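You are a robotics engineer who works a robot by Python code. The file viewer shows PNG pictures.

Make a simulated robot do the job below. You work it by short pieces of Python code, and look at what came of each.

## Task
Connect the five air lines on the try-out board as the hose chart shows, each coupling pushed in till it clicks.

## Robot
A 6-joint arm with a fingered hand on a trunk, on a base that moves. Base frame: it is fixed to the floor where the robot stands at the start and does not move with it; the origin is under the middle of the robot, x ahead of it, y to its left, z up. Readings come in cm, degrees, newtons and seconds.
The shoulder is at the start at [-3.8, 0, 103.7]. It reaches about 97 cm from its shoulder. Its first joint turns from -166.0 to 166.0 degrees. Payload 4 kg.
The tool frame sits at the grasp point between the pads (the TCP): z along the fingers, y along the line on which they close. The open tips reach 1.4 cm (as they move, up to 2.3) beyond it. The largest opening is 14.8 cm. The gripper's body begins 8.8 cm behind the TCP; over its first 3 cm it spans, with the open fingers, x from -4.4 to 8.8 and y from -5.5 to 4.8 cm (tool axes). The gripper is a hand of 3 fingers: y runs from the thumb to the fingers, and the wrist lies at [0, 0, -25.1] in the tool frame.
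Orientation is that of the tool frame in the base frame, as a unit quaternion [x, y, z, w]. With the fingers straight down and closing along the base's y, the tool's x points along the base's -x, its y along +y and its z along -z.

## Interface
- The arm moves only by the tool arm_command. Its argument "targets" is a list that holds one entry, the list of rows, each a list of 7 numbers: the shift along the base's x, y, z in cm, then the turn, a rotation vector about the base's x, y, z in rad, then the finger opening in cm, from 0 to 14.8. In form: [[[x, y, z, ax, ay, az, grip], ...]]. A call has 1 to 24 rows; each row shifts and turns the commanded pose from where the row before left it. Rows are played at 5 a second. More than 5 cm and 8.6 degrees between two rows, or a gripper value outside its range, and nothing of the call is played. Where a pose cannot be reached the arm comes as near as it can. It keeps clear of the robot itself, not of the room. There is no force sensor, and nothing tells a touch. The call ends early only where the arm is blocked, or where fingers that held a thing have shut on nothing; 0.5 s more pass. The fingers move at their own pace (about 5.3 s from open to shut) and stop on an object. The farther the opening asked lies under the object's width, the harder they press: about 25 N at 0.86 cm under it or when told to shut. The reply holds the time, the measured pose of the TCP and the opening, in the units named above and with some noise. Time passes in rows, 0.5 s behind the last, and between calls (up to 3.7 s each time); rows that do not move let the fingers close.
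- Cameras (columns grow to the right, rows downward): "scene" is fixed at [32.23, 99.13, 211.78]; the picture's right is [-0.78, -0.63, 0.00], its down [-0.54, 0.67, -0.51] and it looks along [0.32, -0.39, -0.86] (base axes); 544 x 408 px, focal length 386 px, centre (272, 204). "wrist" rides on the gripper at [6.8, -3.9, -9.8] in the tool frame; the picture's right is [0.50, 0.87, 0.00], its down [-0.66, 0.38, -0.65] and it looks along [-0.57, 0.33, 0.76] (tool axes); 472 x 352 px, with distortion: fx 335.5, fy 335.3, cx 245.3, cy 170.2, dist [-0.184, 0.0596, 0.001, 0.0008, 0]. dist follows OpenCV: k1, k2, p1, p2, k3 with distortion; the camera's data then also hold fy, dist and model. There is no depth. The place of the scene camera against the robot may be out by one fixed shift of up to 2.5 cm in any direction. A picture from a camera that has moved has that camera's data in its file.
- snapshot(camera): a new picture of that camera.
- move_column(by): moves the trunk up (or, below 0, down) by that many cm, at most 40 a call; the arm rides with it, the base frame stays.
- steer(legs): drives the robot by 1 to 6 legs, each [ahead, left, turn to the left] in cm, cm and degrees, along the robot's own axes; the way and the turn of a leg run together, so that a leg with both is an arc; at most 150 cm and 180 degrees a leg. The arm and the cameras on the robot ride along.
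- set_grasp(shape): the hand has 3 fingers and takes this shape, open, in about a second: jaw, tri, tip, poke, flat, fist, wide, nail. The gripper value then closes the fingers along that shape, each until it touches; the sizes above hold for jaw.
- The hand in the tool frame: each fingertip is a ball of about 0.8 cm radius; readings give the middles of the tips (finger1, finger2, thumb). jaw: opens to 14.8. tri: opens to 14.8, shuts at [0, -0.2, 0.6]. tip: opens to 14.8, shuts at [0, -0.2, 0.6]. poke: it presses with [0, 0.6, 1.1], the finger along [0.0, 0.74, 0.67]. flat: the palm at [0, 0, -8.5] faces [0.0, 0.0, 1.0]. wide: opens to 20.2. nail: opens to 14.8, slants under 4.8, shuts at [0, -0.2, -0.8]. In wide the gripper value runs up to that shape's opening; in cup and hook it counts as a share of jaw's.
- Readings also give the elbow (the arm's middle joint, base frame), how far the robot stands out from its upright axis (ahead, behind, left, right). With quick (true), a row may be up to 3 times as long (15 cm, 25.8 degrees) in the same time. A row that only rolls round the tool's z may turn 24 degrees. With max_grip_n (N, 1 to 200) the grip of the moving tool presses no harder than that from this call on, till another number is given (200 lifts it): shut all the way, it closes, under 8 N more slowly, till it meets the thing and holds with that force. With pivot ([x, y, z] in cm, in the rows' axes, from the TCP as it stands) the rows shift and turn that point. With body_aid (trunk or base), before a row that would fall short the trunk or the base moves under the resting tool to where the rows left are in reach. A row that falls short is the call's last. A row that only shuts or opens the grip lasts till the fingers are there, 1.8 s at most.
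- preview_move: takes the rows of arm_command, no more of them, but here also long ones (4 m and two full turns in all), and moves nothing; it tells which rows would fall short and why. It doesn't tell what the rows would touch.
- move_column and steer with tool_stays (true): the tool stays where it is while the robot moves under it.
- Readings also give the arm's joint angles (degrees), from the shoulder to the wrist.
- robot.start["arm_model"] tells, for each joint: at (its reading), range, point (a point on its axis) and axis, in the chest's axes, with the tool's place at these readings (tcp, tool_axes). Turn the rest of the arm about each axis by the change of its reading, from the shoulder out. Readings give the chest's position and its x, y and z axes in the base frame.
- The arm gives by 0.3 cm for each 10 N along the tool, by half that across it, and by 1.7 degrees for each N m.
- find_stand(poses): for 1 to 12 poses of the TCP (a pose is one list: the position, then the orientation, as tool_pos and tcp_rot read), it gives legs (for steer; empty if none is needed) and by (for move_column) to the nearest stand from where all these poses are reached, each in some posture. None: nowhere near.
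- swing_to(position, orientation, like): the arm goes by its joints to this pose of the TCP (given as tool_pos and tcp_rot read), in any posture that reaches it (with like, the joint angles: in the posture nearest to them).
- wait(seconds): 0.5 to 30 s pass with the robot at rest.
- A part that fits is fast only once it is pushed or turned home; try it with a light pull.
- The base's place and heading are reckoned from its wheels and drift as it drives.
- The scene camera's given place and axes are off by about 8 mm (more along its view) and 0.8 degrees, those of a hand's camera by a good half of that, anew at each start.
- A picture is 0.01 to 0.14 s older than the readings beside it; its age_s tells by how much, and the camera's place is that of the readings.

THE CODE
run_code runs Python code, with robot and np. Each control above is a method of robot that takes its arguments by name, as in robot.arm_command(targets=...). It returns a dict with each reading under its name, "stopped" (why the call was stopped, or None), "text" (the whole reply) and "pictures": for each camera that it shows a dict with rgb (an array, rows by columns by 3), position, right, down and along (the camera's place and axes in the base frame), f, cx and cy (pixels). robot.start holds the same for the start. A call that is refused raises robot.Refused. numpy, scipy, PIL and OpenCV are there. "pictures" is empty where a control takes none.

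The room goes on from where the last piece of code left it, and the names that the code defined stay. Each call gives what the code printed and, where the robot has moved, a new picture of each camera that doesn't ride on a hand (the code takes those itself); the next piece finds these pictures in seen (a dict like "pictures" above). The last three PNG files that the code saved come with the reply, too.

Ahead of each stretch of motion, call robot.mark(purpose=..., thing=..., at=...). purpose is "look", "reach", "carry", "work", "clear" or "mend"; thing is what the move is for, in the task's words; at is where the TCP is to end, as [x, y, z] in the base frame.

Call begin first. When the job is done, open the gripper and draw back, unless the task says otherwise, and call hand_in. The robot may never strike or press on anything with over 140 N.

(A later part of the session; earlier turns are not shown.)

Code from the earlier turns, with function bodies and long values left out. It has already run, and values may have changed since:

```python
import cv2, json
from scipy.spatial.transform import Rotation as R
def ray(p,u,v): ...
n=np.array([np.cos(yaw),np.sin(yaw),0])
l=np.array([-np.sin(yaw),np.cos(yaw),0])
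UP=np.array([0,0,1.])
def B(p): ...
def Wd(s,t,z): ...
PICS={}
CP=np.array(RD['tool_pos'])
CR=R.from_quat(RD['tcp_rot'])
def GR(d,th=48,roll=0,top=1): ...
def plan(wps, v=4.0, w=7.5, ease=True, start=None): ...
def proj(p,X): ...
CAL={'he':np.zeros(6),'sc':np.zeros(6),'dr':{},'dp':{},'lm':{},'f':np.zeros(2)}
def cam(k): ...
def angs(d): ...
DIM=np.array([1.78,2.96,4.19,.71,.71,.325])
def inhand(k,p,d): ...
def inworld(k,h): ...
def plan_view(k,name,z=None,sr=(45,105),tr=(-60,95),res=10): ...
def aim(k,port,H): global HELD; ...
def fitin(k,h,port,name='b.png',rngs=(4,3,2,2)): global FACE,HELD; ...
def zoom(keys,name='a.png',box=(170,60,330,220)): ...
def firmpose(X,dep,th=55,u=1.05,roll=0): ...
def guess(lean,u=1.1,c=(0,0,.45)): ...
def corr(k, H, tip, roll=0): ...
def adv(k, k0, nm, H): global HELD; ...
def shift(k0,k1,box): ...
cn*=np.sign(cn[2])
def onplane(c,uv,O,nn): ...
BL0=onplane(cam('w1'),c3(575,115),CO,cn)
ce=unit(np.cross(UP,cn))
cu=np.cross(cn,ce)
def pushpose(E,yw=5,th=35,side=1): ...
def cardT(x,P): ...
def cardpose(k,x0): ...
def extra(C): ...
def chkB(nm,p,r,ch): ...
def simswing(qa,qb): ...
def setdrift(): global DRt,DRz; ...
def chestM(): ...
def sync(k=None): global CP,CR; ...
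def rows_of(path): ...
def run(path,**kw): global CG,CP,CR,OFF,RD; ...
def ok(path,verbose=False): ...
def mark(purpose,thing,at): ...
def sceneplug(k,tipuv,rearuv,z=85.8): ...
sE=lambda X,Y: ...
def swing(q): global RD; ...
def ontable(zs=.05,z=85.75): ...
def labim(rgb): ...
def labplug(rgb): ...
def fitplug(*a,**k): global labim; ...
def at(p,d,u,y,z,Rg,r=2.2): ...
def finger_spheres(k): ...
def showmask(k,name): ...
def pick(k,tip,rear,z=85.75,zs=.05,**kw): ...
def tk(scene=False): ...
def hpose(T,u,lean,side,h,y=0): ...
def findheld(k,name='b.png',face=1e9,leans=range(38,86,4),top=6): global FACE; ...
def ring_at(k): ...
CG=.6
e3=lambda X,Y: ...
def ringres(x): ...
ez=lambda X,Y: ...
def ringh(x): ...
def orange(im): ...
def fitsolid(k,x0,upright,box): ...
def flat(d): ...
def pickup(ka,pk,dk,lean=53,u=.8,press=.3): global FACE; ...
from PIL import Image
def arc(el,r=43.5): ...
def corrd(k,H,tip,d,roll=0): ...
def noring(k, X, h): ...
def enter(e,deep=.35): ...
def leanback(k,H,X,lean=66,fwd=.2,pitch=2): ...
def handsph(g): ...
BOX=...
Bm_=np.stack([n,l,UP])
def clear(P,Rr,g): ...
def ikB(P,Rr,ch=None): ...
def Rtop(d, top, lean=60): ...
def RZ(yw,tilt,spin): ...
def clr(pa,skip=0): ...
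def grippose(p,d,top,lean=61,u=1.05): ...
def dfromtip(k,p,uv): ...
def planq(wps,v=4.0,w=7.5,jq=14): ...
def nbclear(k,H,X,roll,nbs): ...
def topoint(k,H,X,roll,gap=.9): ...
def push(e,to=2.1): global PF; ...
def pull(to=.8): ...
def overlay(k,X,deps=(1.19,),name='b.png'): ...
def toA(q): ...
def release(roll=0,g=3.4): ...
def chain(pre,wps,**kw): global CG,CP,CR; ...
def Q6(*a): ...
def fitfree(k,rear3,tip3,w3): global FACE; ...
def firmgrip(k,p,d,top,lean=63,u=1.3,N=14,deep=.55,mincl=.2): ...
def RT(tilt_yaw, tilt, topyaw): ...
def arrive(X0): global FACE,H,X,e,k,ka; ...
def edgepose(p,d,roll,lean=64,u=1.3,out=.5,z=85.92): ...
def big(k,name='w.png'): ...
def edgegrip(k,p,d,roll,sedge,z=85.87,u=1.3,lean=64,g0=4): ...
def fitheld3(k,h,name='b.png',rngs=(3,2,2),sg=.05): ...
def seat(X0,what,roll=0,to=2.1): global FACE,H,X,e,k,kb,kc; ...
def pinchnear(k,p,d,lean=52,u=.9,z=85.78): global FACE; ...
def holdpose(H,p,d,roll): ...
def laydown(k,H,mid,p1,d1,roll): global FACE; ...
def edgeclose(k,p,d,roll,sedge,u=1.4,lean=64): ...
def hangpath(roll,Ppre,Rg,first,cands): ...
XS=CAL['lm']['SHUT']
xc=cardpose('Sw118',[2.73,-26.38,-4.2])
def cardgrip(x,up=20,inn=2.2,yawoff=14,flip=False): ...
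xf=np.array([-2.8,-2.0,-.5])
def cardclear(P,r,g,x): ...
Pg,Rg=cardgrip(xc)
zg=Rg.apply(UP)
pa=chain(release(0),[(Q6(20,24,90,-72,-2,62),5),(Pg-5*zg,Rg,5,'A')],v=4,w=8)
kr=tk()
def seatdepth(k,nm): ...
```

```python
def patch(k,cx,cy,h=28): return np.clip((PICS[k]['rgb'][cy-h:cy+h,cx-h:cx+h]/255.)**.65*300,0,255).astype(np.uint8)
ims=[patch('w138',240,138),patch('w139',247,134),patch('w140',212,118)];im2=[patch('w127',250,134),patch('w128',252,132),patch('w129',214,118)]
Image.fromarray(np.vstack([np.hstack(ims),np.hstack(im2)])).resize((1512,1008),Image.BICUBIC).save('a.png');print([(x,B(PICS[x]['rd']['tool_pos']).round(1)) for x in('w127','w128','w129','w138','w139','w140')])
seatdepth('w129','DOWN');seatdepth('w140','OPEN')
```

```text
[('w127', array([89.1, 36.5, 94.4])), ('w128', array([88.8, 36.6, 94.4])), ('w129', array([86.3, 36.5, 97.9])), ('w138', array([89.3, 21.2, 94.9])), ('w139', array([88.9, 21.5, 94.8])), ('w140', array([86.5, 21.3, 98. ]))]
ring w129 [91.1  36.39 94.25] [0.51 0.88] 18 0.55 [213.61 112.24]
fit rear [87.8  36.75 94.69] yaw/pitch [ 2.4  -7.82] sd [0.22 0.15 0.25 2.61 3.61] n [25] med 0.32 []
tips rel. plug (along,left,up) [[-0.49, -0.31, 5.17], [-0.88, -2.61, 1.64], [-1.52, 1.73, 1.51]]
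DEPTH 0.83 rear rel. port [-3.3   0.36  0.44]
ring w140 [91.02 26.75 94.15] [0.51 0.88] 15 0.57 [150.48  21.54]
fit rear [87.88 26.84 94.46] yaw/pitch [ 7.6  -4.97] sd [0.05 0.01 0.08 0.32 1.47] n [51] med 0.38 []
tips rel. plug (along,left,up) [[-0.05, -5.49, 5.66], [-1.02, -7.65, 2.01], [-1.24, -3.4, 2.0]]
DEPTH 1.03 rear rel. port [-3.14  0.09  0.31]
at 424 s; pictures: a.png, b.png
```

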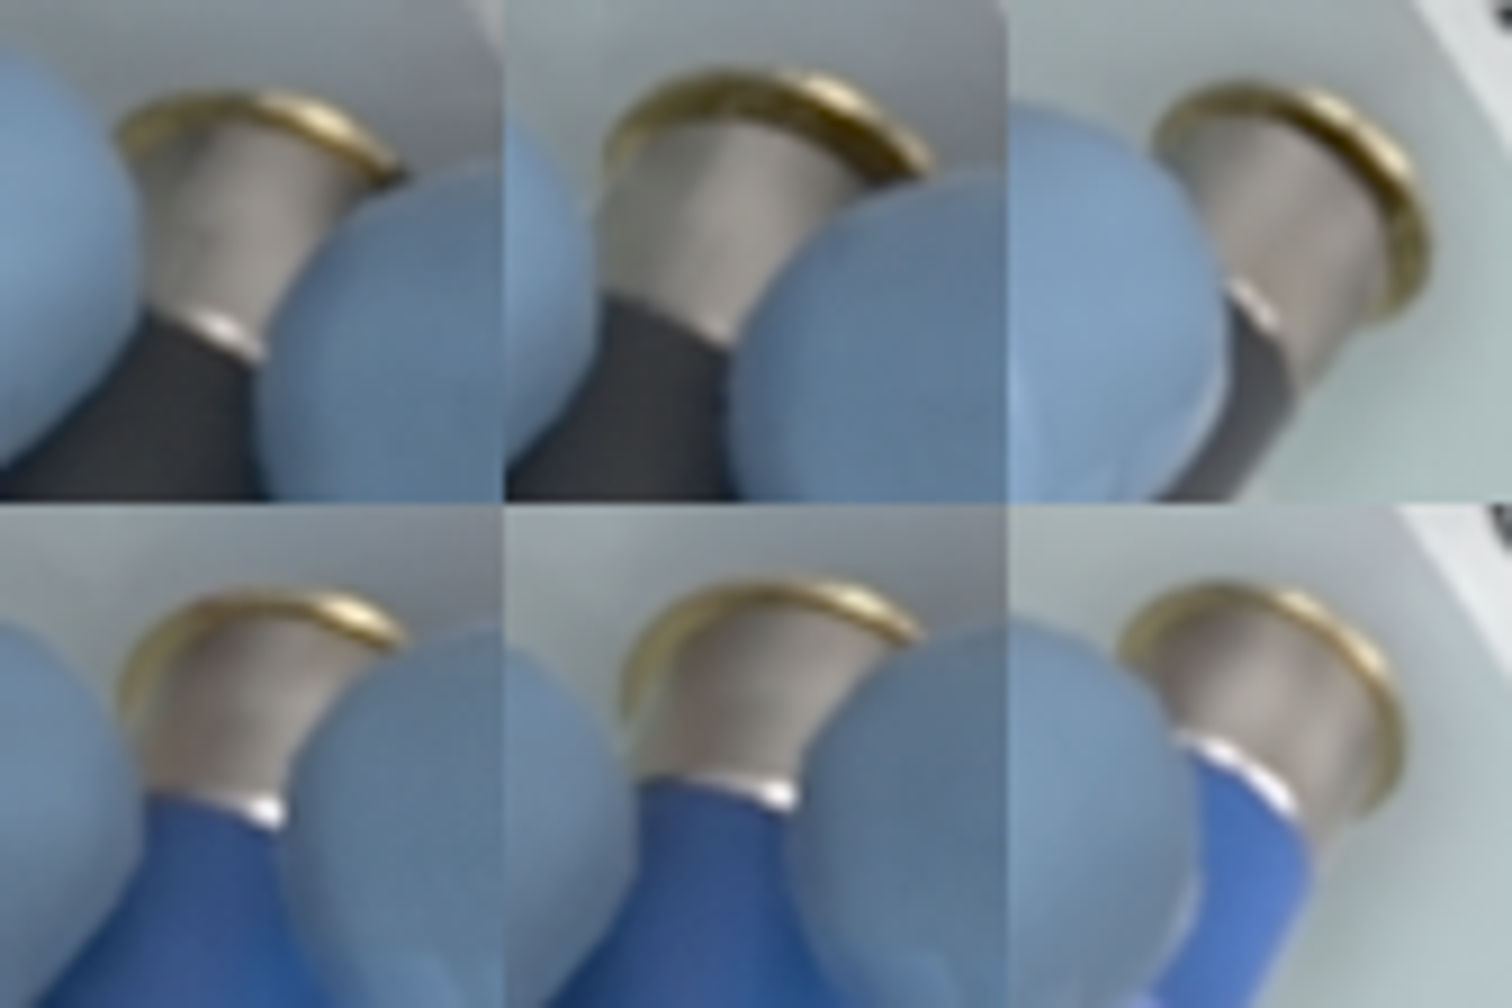

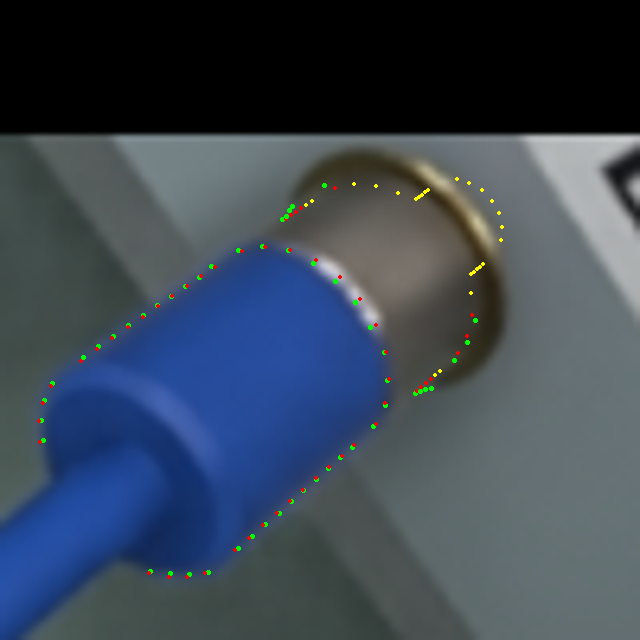

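```python
X=Wd(90.97,21.36,94.12);Rg=GR(n,75);off=cam(kr)['P']-CP;off=.8*off*[1,1,.5];print(B(off))
Pg=X+(1.1-DIM[2]+1.3)*n-.22*UP-Rg.apply([-.03,-.02,.57])-off
pa=plan([(Pg+1.3*UP-.5*n,Rg,3.4),(Pg,Rg,3)],v=1.2,w=4);assert ok(pa)
mark('mend','black hose plug in GRIPPER SHUT',Pg);run(pa+[(Pg,Rg,2.3),(Pg,Rg,.8),(Pg,Rg,.8),(Pg+.12*UP,Rg,.8)],max_grip_n=16)
k=tk();kb=k;zoom([k]);c=cam(k);T=c['P']+c['Rt'].apply(PICS[k]['rd']['fingertips'])-X;print((T@Bm_.T).round(2))
```

```text
[0.22 0.16 0.09]
q min [ 27.  32.  94. -57. -46.  88.] max [ 30.  40.  95. -40. -39. 103.] maxstep 5.0
t 427.3 cmd [88.42 21.2  94.11] off [0.37 0.2  0.11] rot 0.55 w 1.33 tips [[1.31, 0.72, 0.51], [-1.0, 0.54, 0.51], [0.06, -1.36, 0.55]] q [ 27.  39.  93. -41. -44.  89.]
[[-1.28  0.08  1.42]
 [-1.84 -0.92 -0.6 ]
 [-1.82  1.25 -0.64]]
at 427 s; pictures: scene, a.png
```

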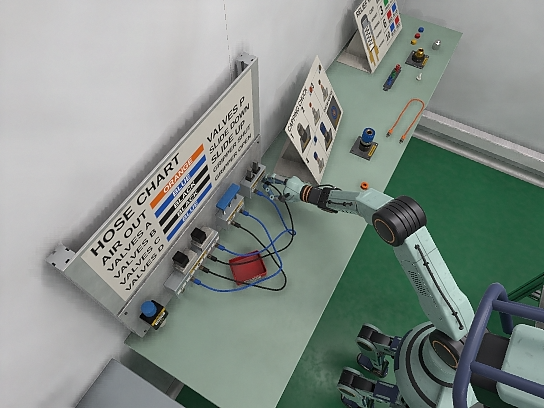

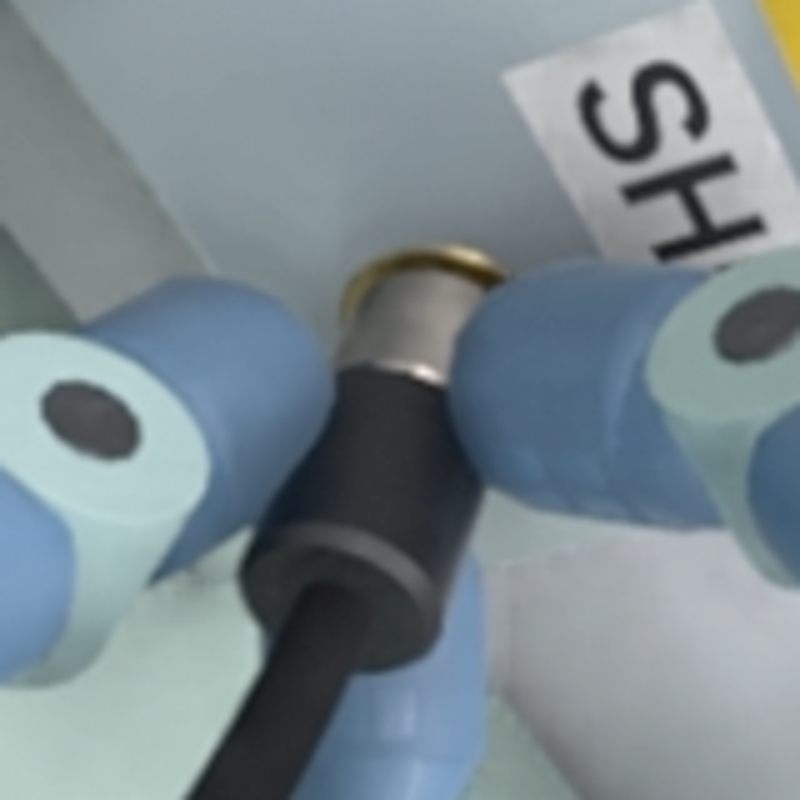

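```python
P0=CP-.08*l;PF=P0-1.08*n;o0=OFF[0];mark('work','black hose into GRIPPER SHUT',P0+.2*n)
run([(PF+a*n,CR,CG) for a in(1.4,1.7,2.0,2.25,2.25)]);kc=tk();o1=OFF[0]
pull();k=tk(True);print('advance pushed %.2f, pulled %.2f'%(2.25+o1-o0,.8+OFF[0]-o0))
Image.fromarray(np.hstack([patch(x,252,132,34) for x in(kb,kc,k)])).resize((1530,510),Image.BICUBIC).save('a.png')
```

```text
t 428.4 cmd [89.59 21.12 94.11] off [-0.44  0.28  0.05] rot 0.63 w 1.42 tips [[1.17, 0.7, 0.54], [-1.07, 0.41, 0.44], [0.06, -1.36, 0.55]] q [ 27.  40.  91. -42. -44.  90.]
t 429.6 cmd [88.14 21.12 94.11] off [0.76 0.29 0.13] rot 0.52 w 1.32 tips [[1.17, 0.7, 0.54], [-0.93, 0.51, 0.45], [0.06, -1.36, 0.55]] q [ 27.  39.  93. -41. -44.  89.]
advance pushed 1.43, pulled 1.18
at 430 s; pictures: scene, a.png
```

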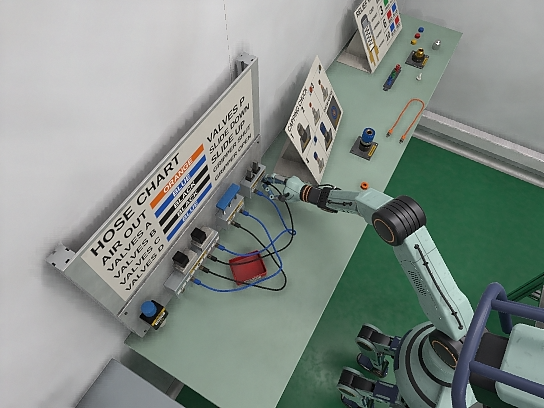

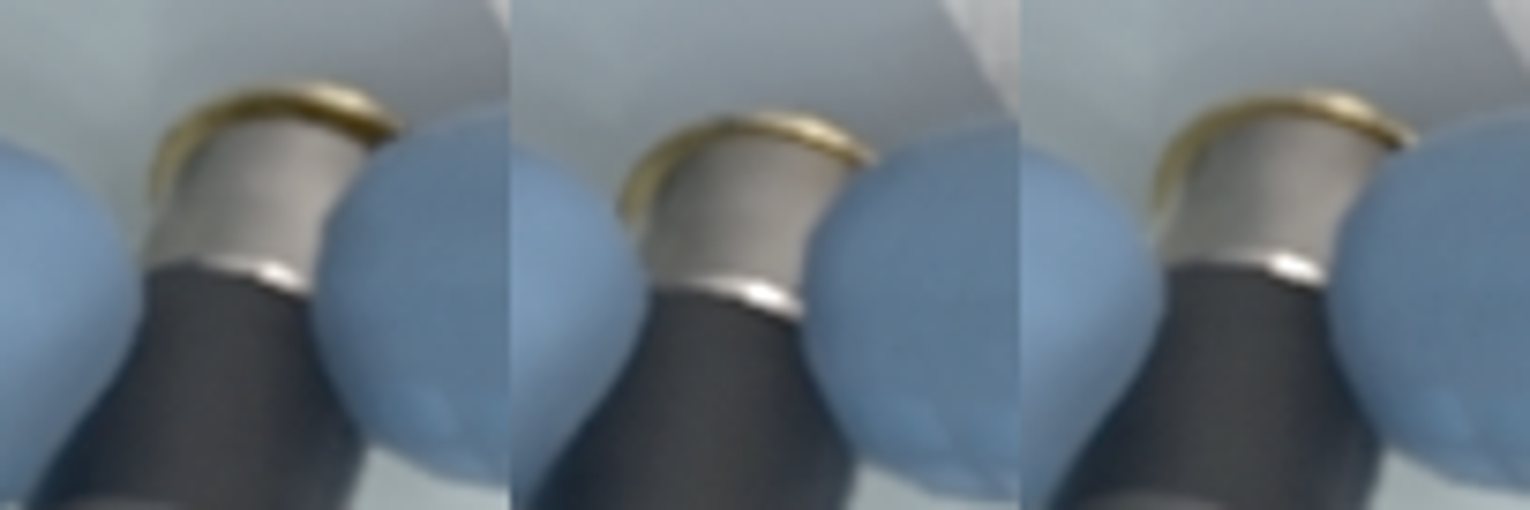

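```python
k1=k;run([(PF+a*n,CR,CG) for a in(.55,.4,.4)]);k=tk();print('offset',OFF[0]-o0)
Image.fromarray(np.hstack([patch(x,252,132,34) for x in(kb,k1,k)])).resize((1530,510),Image.BICUBIC).save('a.png')
```

```text
t 430.5 cmd [87.74 21.12 94.11] off [0.41 0.19 0.12] rot 0.49 w 1.32 tips [[1.3, 0.72, 0.56], [-0.99, 0.44, 0.42], [0.06, -1.36, 0.55]] q [ 28.  39.  94. -41. -45.  89.]
offset 0.038140230331438096
at 430 s; pictures: scene, a.png
```

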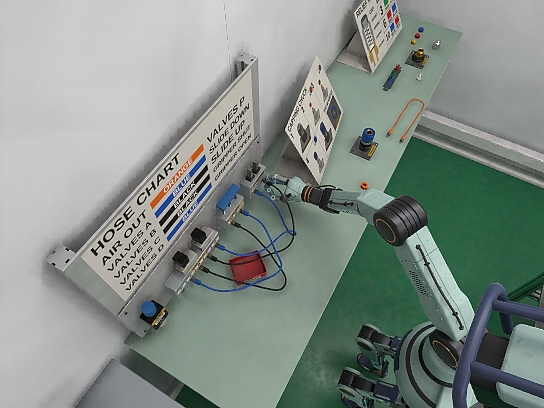

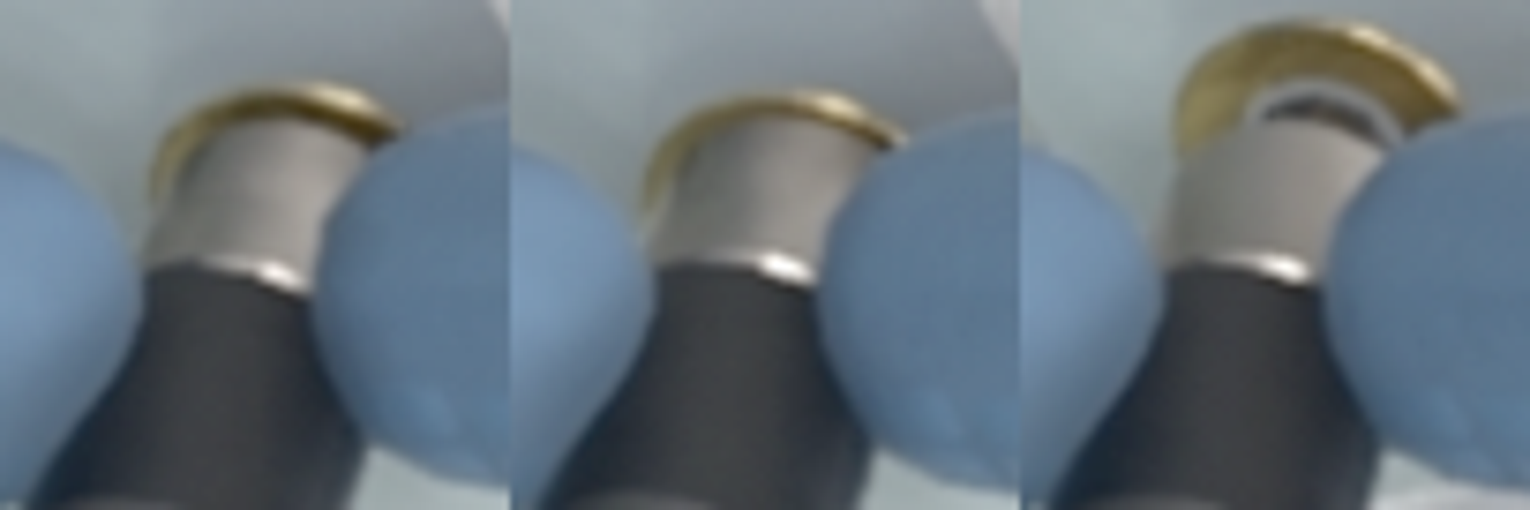

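```python
mark('mend','black hose into GRIPPER SHUT',PF+1.2*n)
run([(PF+a*n,CR,CG) for a in(0,-.55,-.9)])
k=tk();kb=k;FACE=1e9;Hg=inhand(k,X-(.9+DIM[2])*n,n);e,X=aim(k,XS,Hg);H=fitheld3(noring(k,X,Hg),Hg,rngs=(5,3,2,2));H=fitheld3(noring(k,X,H),H,rngs=(3,2,2));e,X=aim(k,XS,H);zoom([k])
```

```text
t 431.5 cmd [86.44 21.12 94.11] off [0.27 0.04 0.01] rot 0.58 w 1.31 tips [[1.14, 0.7, 0.5], [-1.02, 0.4, 0.55], [0.06, -1.36, 0.55]] q [ 28.  38.  97. -41. -46.  88.]
ring w145 [90.97 21.38 94.07] [0.5  0.89] 50 0.04 [264.69  93.32]
port - tip [ 0.9   0.02 -0.05] dir [ 1.  0. -0.]
fit rear [85.89 21.23 93.97] yaw/pitch [10.29  2.23] sd [0.05 0.04 0.05 0.58 0.47] n [45] med 1.0 []
tips rel. plug (along,left,up) [[1.75, -0.1, 1.25], [1.16, -0.92, -0.69], [1.21, 1.15, -0.64]]
in hand [-0.31 -0.23 -0.78] [0.27 0.14 0.95] tip [0.83 0.36 3.21]
fit rear [85.88 21.25 93.99] yaw/pitch [9.74 2.05] sd [0.05 0.04 0.05 0.5  0.43] n [47] med 0.56 []
tips rel. plug (along,left,up) [[1.76, -0.11, 1.24], [1.19, -0.93, -0.7], [1.22, 1.14, -0.65]]
in hand [-0.29 -0.24 -0.8 ] [0.26 0.15 0.95] tip [0.82 0.37 3.19]
ring w145 [90.97 21.38 94.07] [0.5  0.89] 51 0.06 [264.72  93.28]
port - tip [ 0.91  0.1  -0.06] dir [1.   0.01 0.04]
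at 431 s; pictures: scene, b.png, a.png
```

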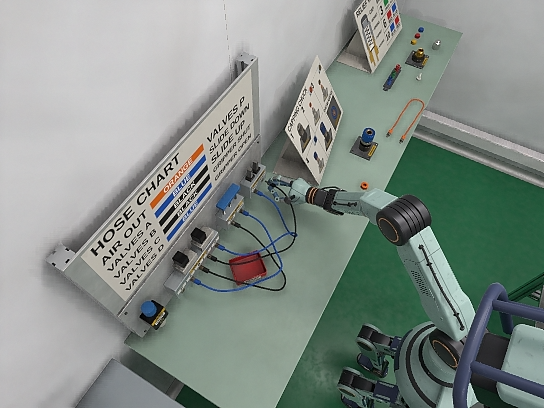

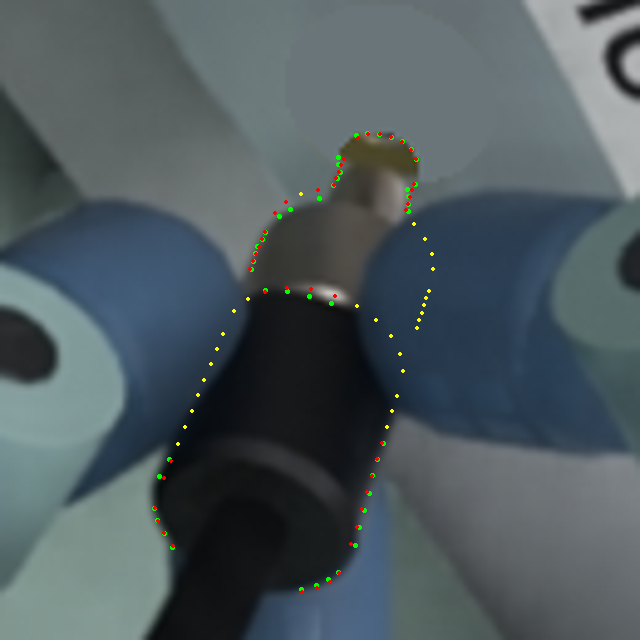

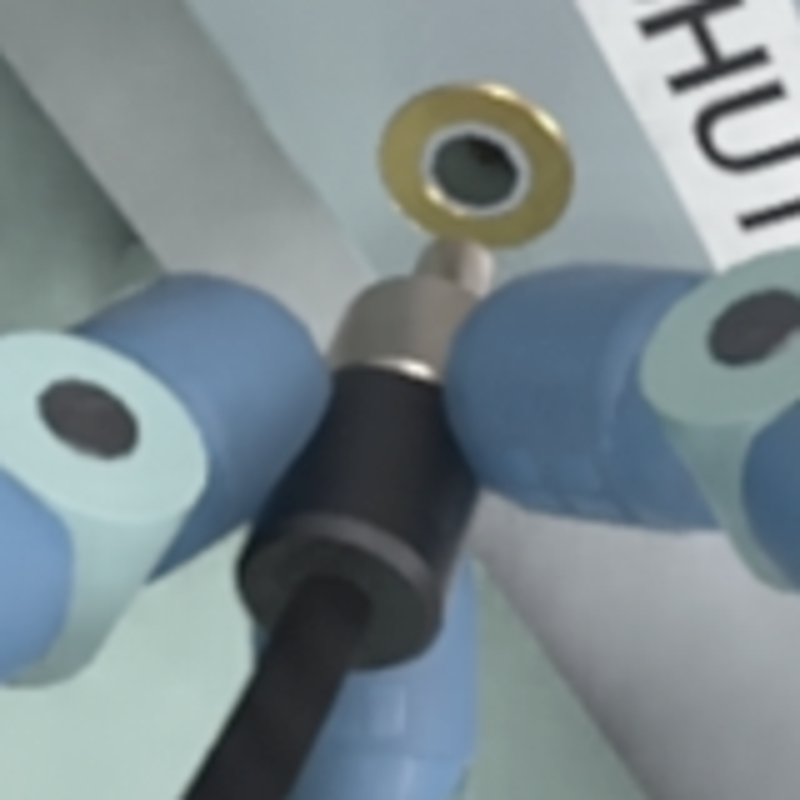

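```python
c=cam(k);p,d=inworld(k,H);o_,r_=ray(c,*proj(c,p));p=p-.15*r_;d=dfromtip(k,p,(170+460/5-.5,60+263/5-.5));Hg=inhand(k,p,d);print(Hg)
H=fitheld3(noring(k,X,Hg),Hg,rngs=(2,2,1.5));e,X=aim(k,XS,H)
```

```text
(array([-0.2 , -0.29, -0.91]), array([0.19, 0.17, 0.97]))
fit rear [85.78 21.4  94.12] yaw/pitch [ 5.54 -1.88] sd [0.04 0.03 0.04 0.37 0.34] n [47] med 0.48 []
tips rel. plug (along,left,up) [[1.77, -0.12, 1.23], [1.4, -0.98, -0.75], [1.28, 1.08, -0.7]]
in hand [-0.13 -0.32 -0.92] [0.17 0.18 0.97] tip [0.59 0.42 3.14]
ring w145 [90.97 21.38 94.07] [0.5  0.89] 59 0.08 [264.75  93.32]
port - tip [1.01 0.26 0.09] dir [ 1.   -0.07 -0.03]
at 431 s; pictures: b.png
```

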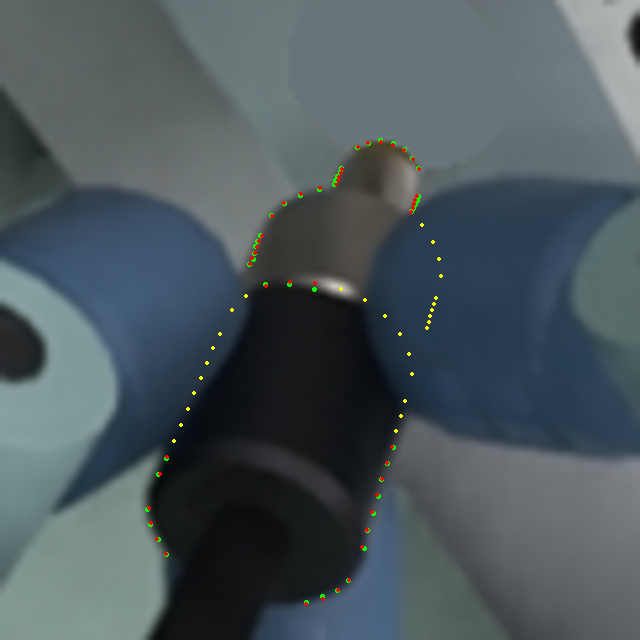

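```python
import inspect
seat(XS,'black hose into GRIPPER SHUT',0)
```

```text
q min [ 28.  38.  95. -45. -52.  88.] max [ 30.  39.  97. -41. -46.  89.] maxstep 5.0
t 432.7 cmd [86.55 21.16 94.1 ] off [ 0.35  0.13 -0.03] rot 0.47 w 1.22 tips [[1.3, 0.8, 0.46], [-1.04, 0.51, 0.49], [-0.04, -1.35, 0.61]] q [ 30.  40.  95. -45. -51.  90.]
ring w146 [90.97 21.4  94.11] [0.51 0.88] 48 0.16 [266.18 102.11]
port - tip [ 0.81 -0.03  0.05] dir [1. 0. 0.]
fit rear [85.98 21.42 94.06] yaw/pitch [ 9.38 -0.07] sd [0.04 0.02 0.03 0.33 0.29] n [53] med 0.5 []
tips rel. plug (along,left,up) [[1.77, -0.13, 1.41], [1.36, -1.08, -0.71], [1.32, 1.04, -0.8]]
in hand [-0.12 -0.3  -0.92] [0.17 0.17 0.97] tip [0.58 0.42 3.14]
ring w146 [90.97 21.4  94.11] [0.51 0.88] 48 0.16 [266.18 102.11]
port - tip [ 0.8  -0.02  0.06] dir [ 1.  0. -0.]
t 434.8 cmd [89.46 21.14 94.15] off [-0.25  0.13  0.12] rot 0.66 w 1.37 tips [[1.24, 0.65, 0.54], [-1.07, 0.3, 0.41], [0.04, -1.41, 0.47]] q [ 28.  42.  90. -46. -48.  92.]
t 436.1 cmd [88.16 21.14 94.15] off [0.84 0.1  0.07] rot 0.45 w 1.19 tips [[1.28, 0.77, 0.52], [-1.02, 0.4, 0.48], [-0.07, -1.32, 0.69]] q [ 29.  41.  91. -46. -48.  92.]
advance pushed 1.50, pulled 1.29
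at 436 s; pictures: scene, b.png, a.png
```

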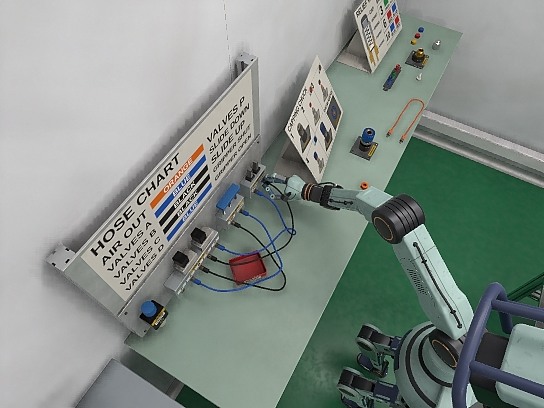

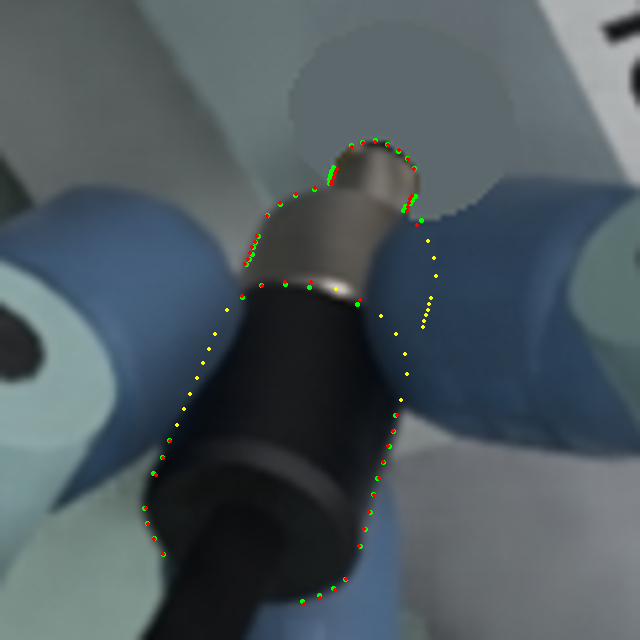

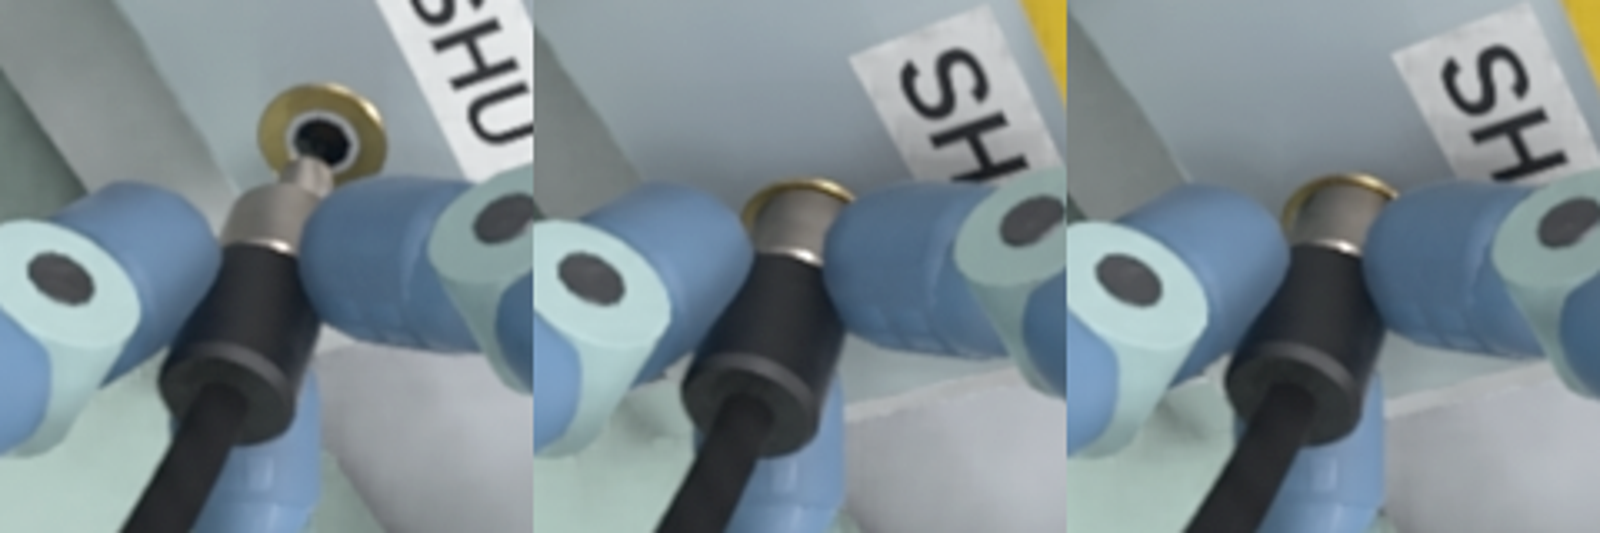

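```python
from PIL import Image
a=np.hstack([patch(kc,252,132,34),patch(k,252,132,34)]);Image.fromarray(a).save('a.png')
print(BOX)
```

```text
{'bench': ((51, -110, 79), (100.3, 90.5, 85.1)), 'blocks': ((91.1, 18, 91), (98, 84, 99)), 'tops': ((92.3, 18, 99), (98, 84, 109)), 'chart': ((97.3, 12, 85), (101, 90, 142)), 'leg': ((54, 81, 0), (60, 87, 80))}
at 436 s; pictures: a.png
```

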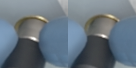

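```python
Image.fromarray(cv2.resize(a,None,fx=10,fy=10,interpolation=cv2.INTER_CUBIC)).save('a.png')
xc=cardpose('S'+k,xc)
plan_view('S'+k,'b.png')
Pg,Rg=cardgrip(xc);zg=Rg.apply(UP);Pf,Rf=cardgrip(xf)
print(B(Pg),B(zg),B(Pf),xf)
pa=chain(release(0),[(Q6(20,24,90,-72,-2,62),5),(Pg-5*zg,Rg,5,'A')])
print(len(pa),ok(pa));clr(pa,4);print([cardclear(*x,xc) for x in pa])
for x in pa: print(B(x[0]),B(x[1].apply(UP)))
```

```text
card shift s,t,yaw [  2.71 -26.29  -4.15] cost 6.1 {'FL': [73.5, 7.3], 'FR': [81.5, -33.9], 'RR': [100.2, -30.3], 'TL': [88.2, 10.2]}
[ 83.89   7.73 102.64] [ 0.33 -0.92 -0.22] [ 77.15  31.86 102.64] [-2.8 -2.  -0.5]
[[31.0, 35.0, 97.0, -47.0, -50.0, 92.0], [20.0, 24.0, 90.0, -72.0, -2.0, 62.0], [11.0, 35.0, 81.0, -97.0, 57.0, 8.0]]
q min [ 11.  24.  81. -97. -50.   8.] max [ 31.  41.  97. -45.  57.  92.] maxstep 5.0
29 True
clearance (1.8, 'tops', 11)
[7.5, 7.5, 7.6, 7.5, 7.3, 7.4, 7.8, 8.2, 8.4, 8.4, 8.3, 8.2, 8.0, 7.7, 7.4, 7.1, 6.8, 6.5, 6.0, 5.4, 4.7, 3.8, 3.2, 3.0, 2.8, 2.5, 2.3, 2.1, 2.1]
[88.58 21.14 94.15] [ 0.97  0.06 -0.23]
[88.58 21.14 94.15] [ 0.97  0.06 -0.23]
[88.38 21.14 94.45] [ 0.97  0.06 -0.23]
[87.58 21.14 95.65] [ 0.97  0.06 -0.23]
[86.28 21.14 97.35] [ 0.97  0.06 -0.23]
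[86.56 21.64 97.68] [ 0.97  0.06 -0.25]
[86.97 22.39 98.26] [ 0.95  0.06 -0.3 ]
[87.34 23.1  98.97] [ 0.94  0.04 -0.35]
[87.59 23.55 99.67] [ 0.92  0.02 -0.39]
[ 87.73  23.76 100.34] [ 0.9  -0.01 -0.43]
[ 87.78  23.74 100.97] [ 0.88 -0.05 -0.47]
[ 87.75  23.51 101.54] [ 0.86 -0.1  -0.5 ]
[ 87.65  23.09 102.02] [ 0.84 -0.16 -0.52]
[ 87.49  22.5  102.39] [ 0.82 -0.21 -0.54]
[ 87.27  21.76 102.61] [ 0.79 -0.27 -0.55]
[ 87.    20.92 102.74] [ 0.76 -0.33 -0.56]
[ 86.71  20.04 102.95] [ 0.73 -0.39 -0.56]
[ 86.39  19.15 103.24] [ 0.7  -0.46 -0.55]
[ 86.05  18.26 103.56] [ 0.67 -0.52 -0.54]
[ 85.7   17.39 103.91] [ 0.63 -0.57 -0.52]
[ 85.32  16.55 104.25] [ 0.6  -0.63 -0.49]
[ 84.93  15.76 104.55] [ 0.56 -0.68 -0.47]
[ 84.53  15.02 104.77] [ 0.53 -0.73 -0.43]
[ 84.12  14.35 104.9 ] [ 0.49 -0.78 -0.4 ]
[ 83.7   13.75 104.9 ] [ 0.45 -0.82 -0.36]
[ 83.27  13.23 104.76] [ 0.41 -0.85 -0.32]
[ 82.83  12.77 104.43] [ 0.37 -0.88 -0.28]
[ 82.46  12.47 104.04] [ 0.34 -0.91 -0.24]
[ 82.26  12.32 103.76] [ 0.33 -0.92 -0.22]
at 436 s; pictures: scene, a.png, b.png
```

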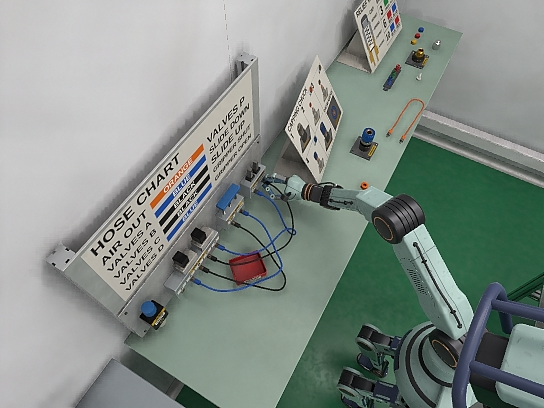

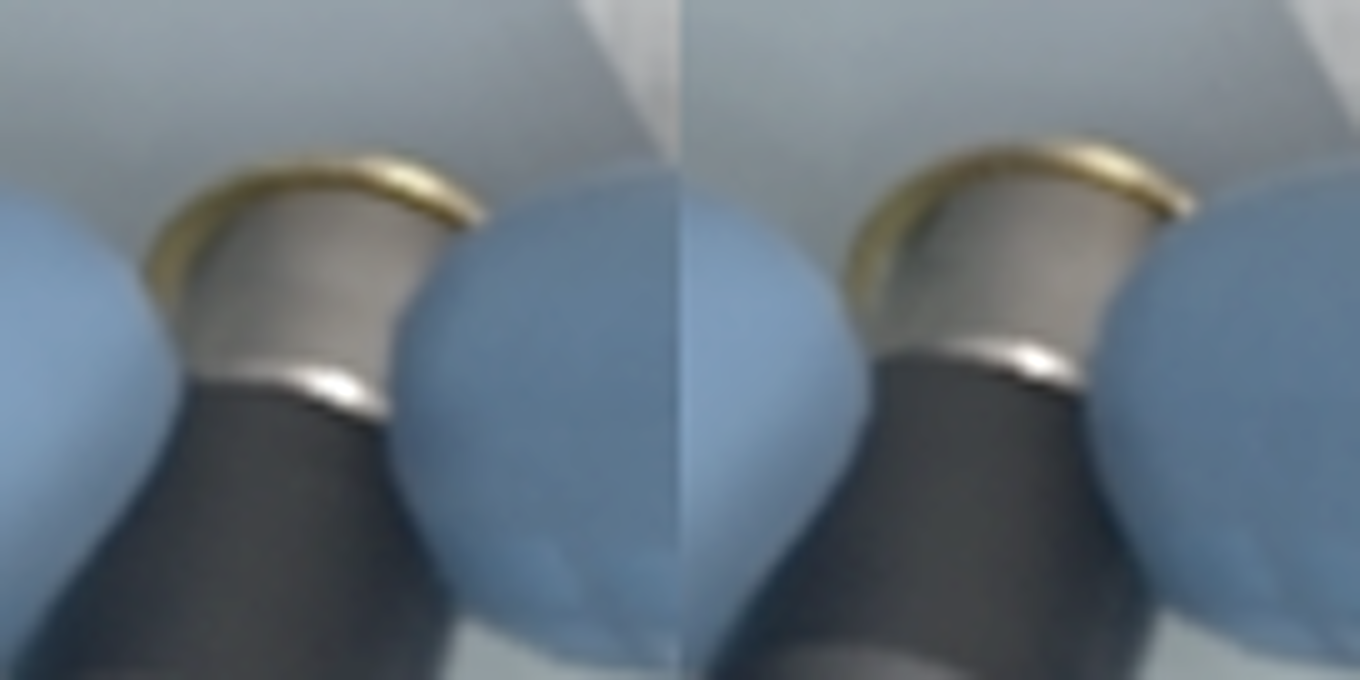

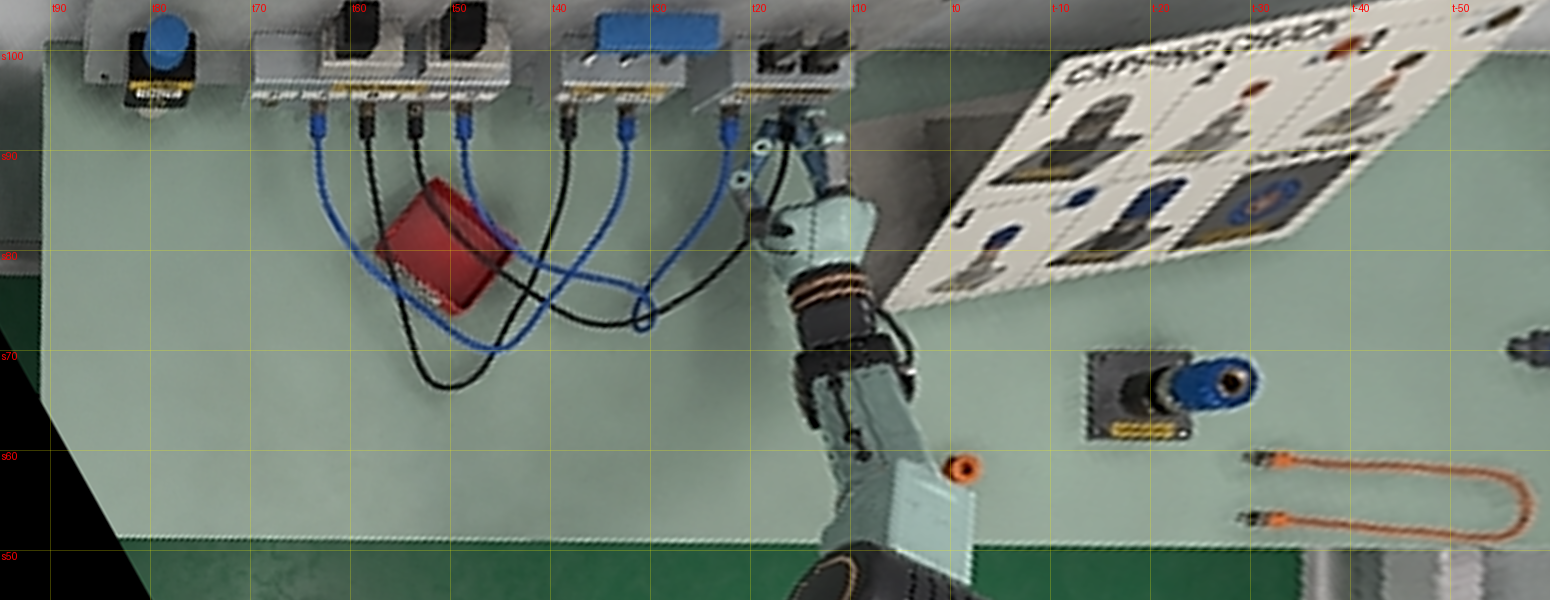

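```python
mark('clear','black hose into GRIPPER SHUT',pa[4][0]);run(pa[:5])
k=tk();k1=k
mark('reach','instruction card (to put back)',Pg);run(pa[5:])
k=tk(True);big(k);zoom([k1])
```

```text
t 438.2 cmd [86.28 21.14 97.35] off [0.49 0.02 0.23] rot 0.53 w 3.4 tips [[2.29, 1.22, 0.55], [-2.21, 1.19, 0.64], [-0.06, -2.53, 0.55]] q [ 30.  36.  95. -48. -49.  93.]
t 440.9 cmd [ 82.26  12.32 103.76] off [ 5.2   9.17 -1.06] rot 92.71 w 4.88 tips [[2.85, 1.59, 0.55], [-2.75, 1.66, 0.6], [0.03, -3.37, 0.57]] q [ 19.  25.  89. -83.   0.  71.]
STOPPED clock: 440.9
tool_pos: [82.76, 35.42, 102.7]
tcp_rot: [0.599, 0.645, 0.244, 0.407]
width: 4.88
shape: jaw
fingertips: [[2.85, 1.59, 0.55], [-2.75, 1.66, 0.6], [0.03, -3.37, 0.57]]
joint angles: [19.3, 24.6, 0.0, 88.9, -82.6, 0.1, 70.7]
elbow: [31.93, 45.81, 132.18]
out of reach, approached as far as the arm can: row 11 (row 11: the arm can't take that pose from this posture; short by 0.4 cm and 4.0 degrees)
joints allow a turn about the tool's z of: [340.0, -320.0]
trunk travel left (down, up): [-18.8, 12.9]
robot x, y, heading: [11.26, 48.64, 9.2]
stands out: [71.5, 31.1, 34.0, 29.8]
chest position: [4.67, 47.75, 104.3]
chest axes: [[0.97, 0.1597, -0.1832], [-0.1625, 0.9867, 0.0], [0.1808, 0.0298, 0.9831]]
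Traceback (most recent call last):
  File "code183", line 4, in <module>
    mark('reach','instruction card (to put back)',Pg);run(pa[5:])
                                                      ~~~^^^^^^^^
  File "code51", line 30, in run
    if RD['stopped'] or 'out of reach' in RD['text']: print('STOPPED',RD['text']);sync();raise RuntimeError('stopped')
                                                                                         ^^^^^^^^^^^^^^^^^^^^^^^^^^^^^
RuntimeError: stopped
at 441 s; pictures: scene
```

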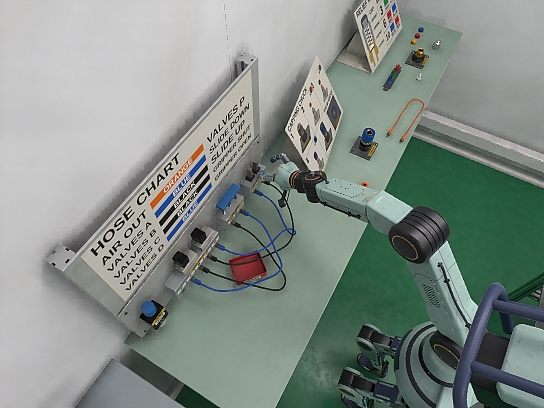

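```python
k=tk(True);big(k);zoom([k1])
pa=planq([(Q6(18,25,88,-84,12,63),5),(Pg-5*zg,Rg,5,'A')])
print(len(pa),ok(pa));clr(pa);print([cardclear(*x,xc) for x in pa])
```

```text
[[19.0, 25.0, 89.0, -103.0, 0.0, 91.0], [18.0, 25.0, 88.0, -84.0, 12.0, 63.0], [11.0, 36.0, 80.0, -96.0, 57.0, 7.0]]
q min [ 11.  25.  80. -98.   0.   7.] max [ 19.  36.  89. -83.  57.  85.] maxstep 15.0
15 True
clearance (2.1, 'tops', 0)
[6.9, 6.2, 5.5, 5.0, 4.4, 3.9, 3.4, 2.9, 2.6, 2.3, 2.0, 1.9, 1.8, 1.9, 2.1]
at 441 s; pictures: scene, w.png, a.png
```

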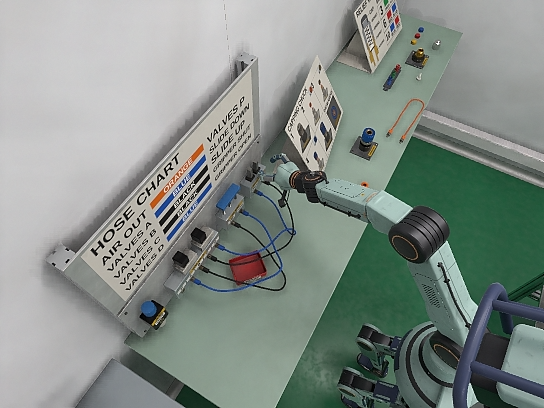

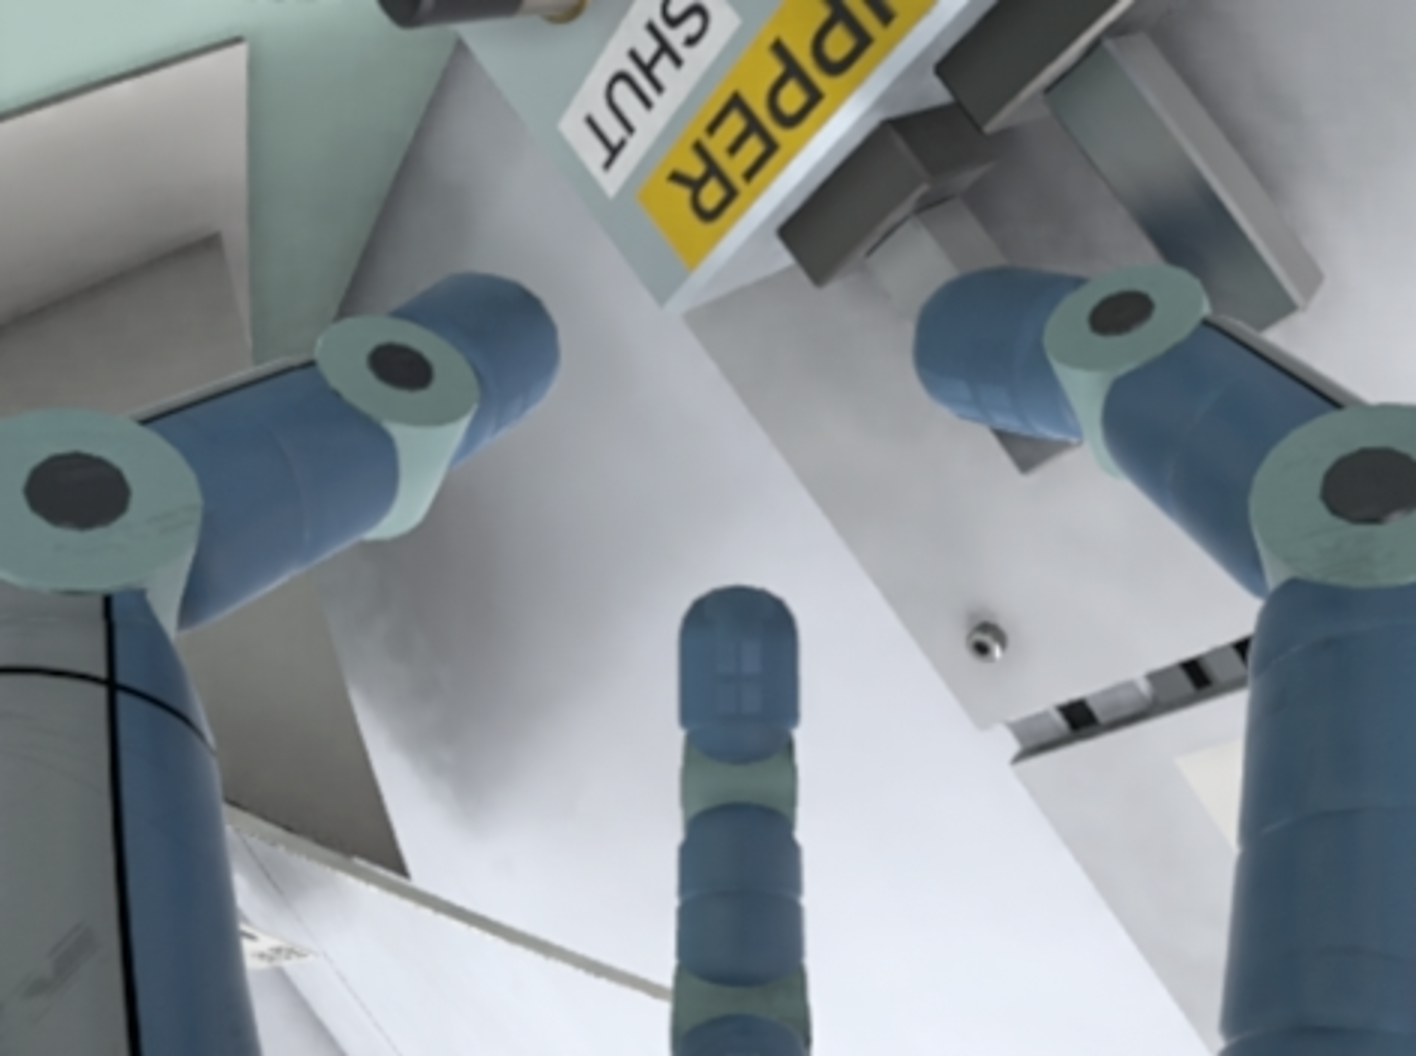

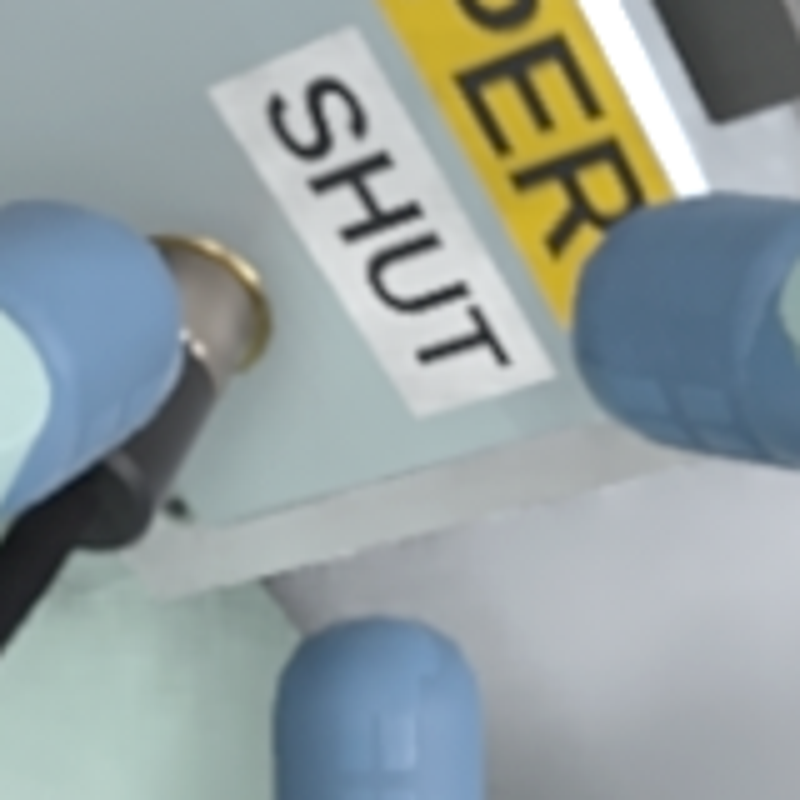

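```python
run(pa)
k=tk(True)
c=cam(k)
im=cv2.resize(PICS[k]['rgb'],None,fx=3,fy=3,interpolation=cv2.INTER_CUBIC)
for up in range(0,31,1):
    uv=proj(c,cardT(xc,BL0+up*cu)[None])[0]
    cv2.circle(im,(int(uv[0]*3+1),int(uv[1]*3+1)),3 if up!=20 else 6,(255,0,0),-1)
Image.fromarray(im).save('w.png')
```

```text
t 444.3 cmd [ 82.26  12.32 103.76] off [ 0.02 -0.02  0.05] rot 0.33 w 4.88 tips [[2.85, 1.59, 0.55], [-2.75, 1.66, 0.6], [0.03, -3.37, 0.57]] q [ 11.  36.  80. -96.  57.   8.]
at 444 s; pictures: scene, w.png
```

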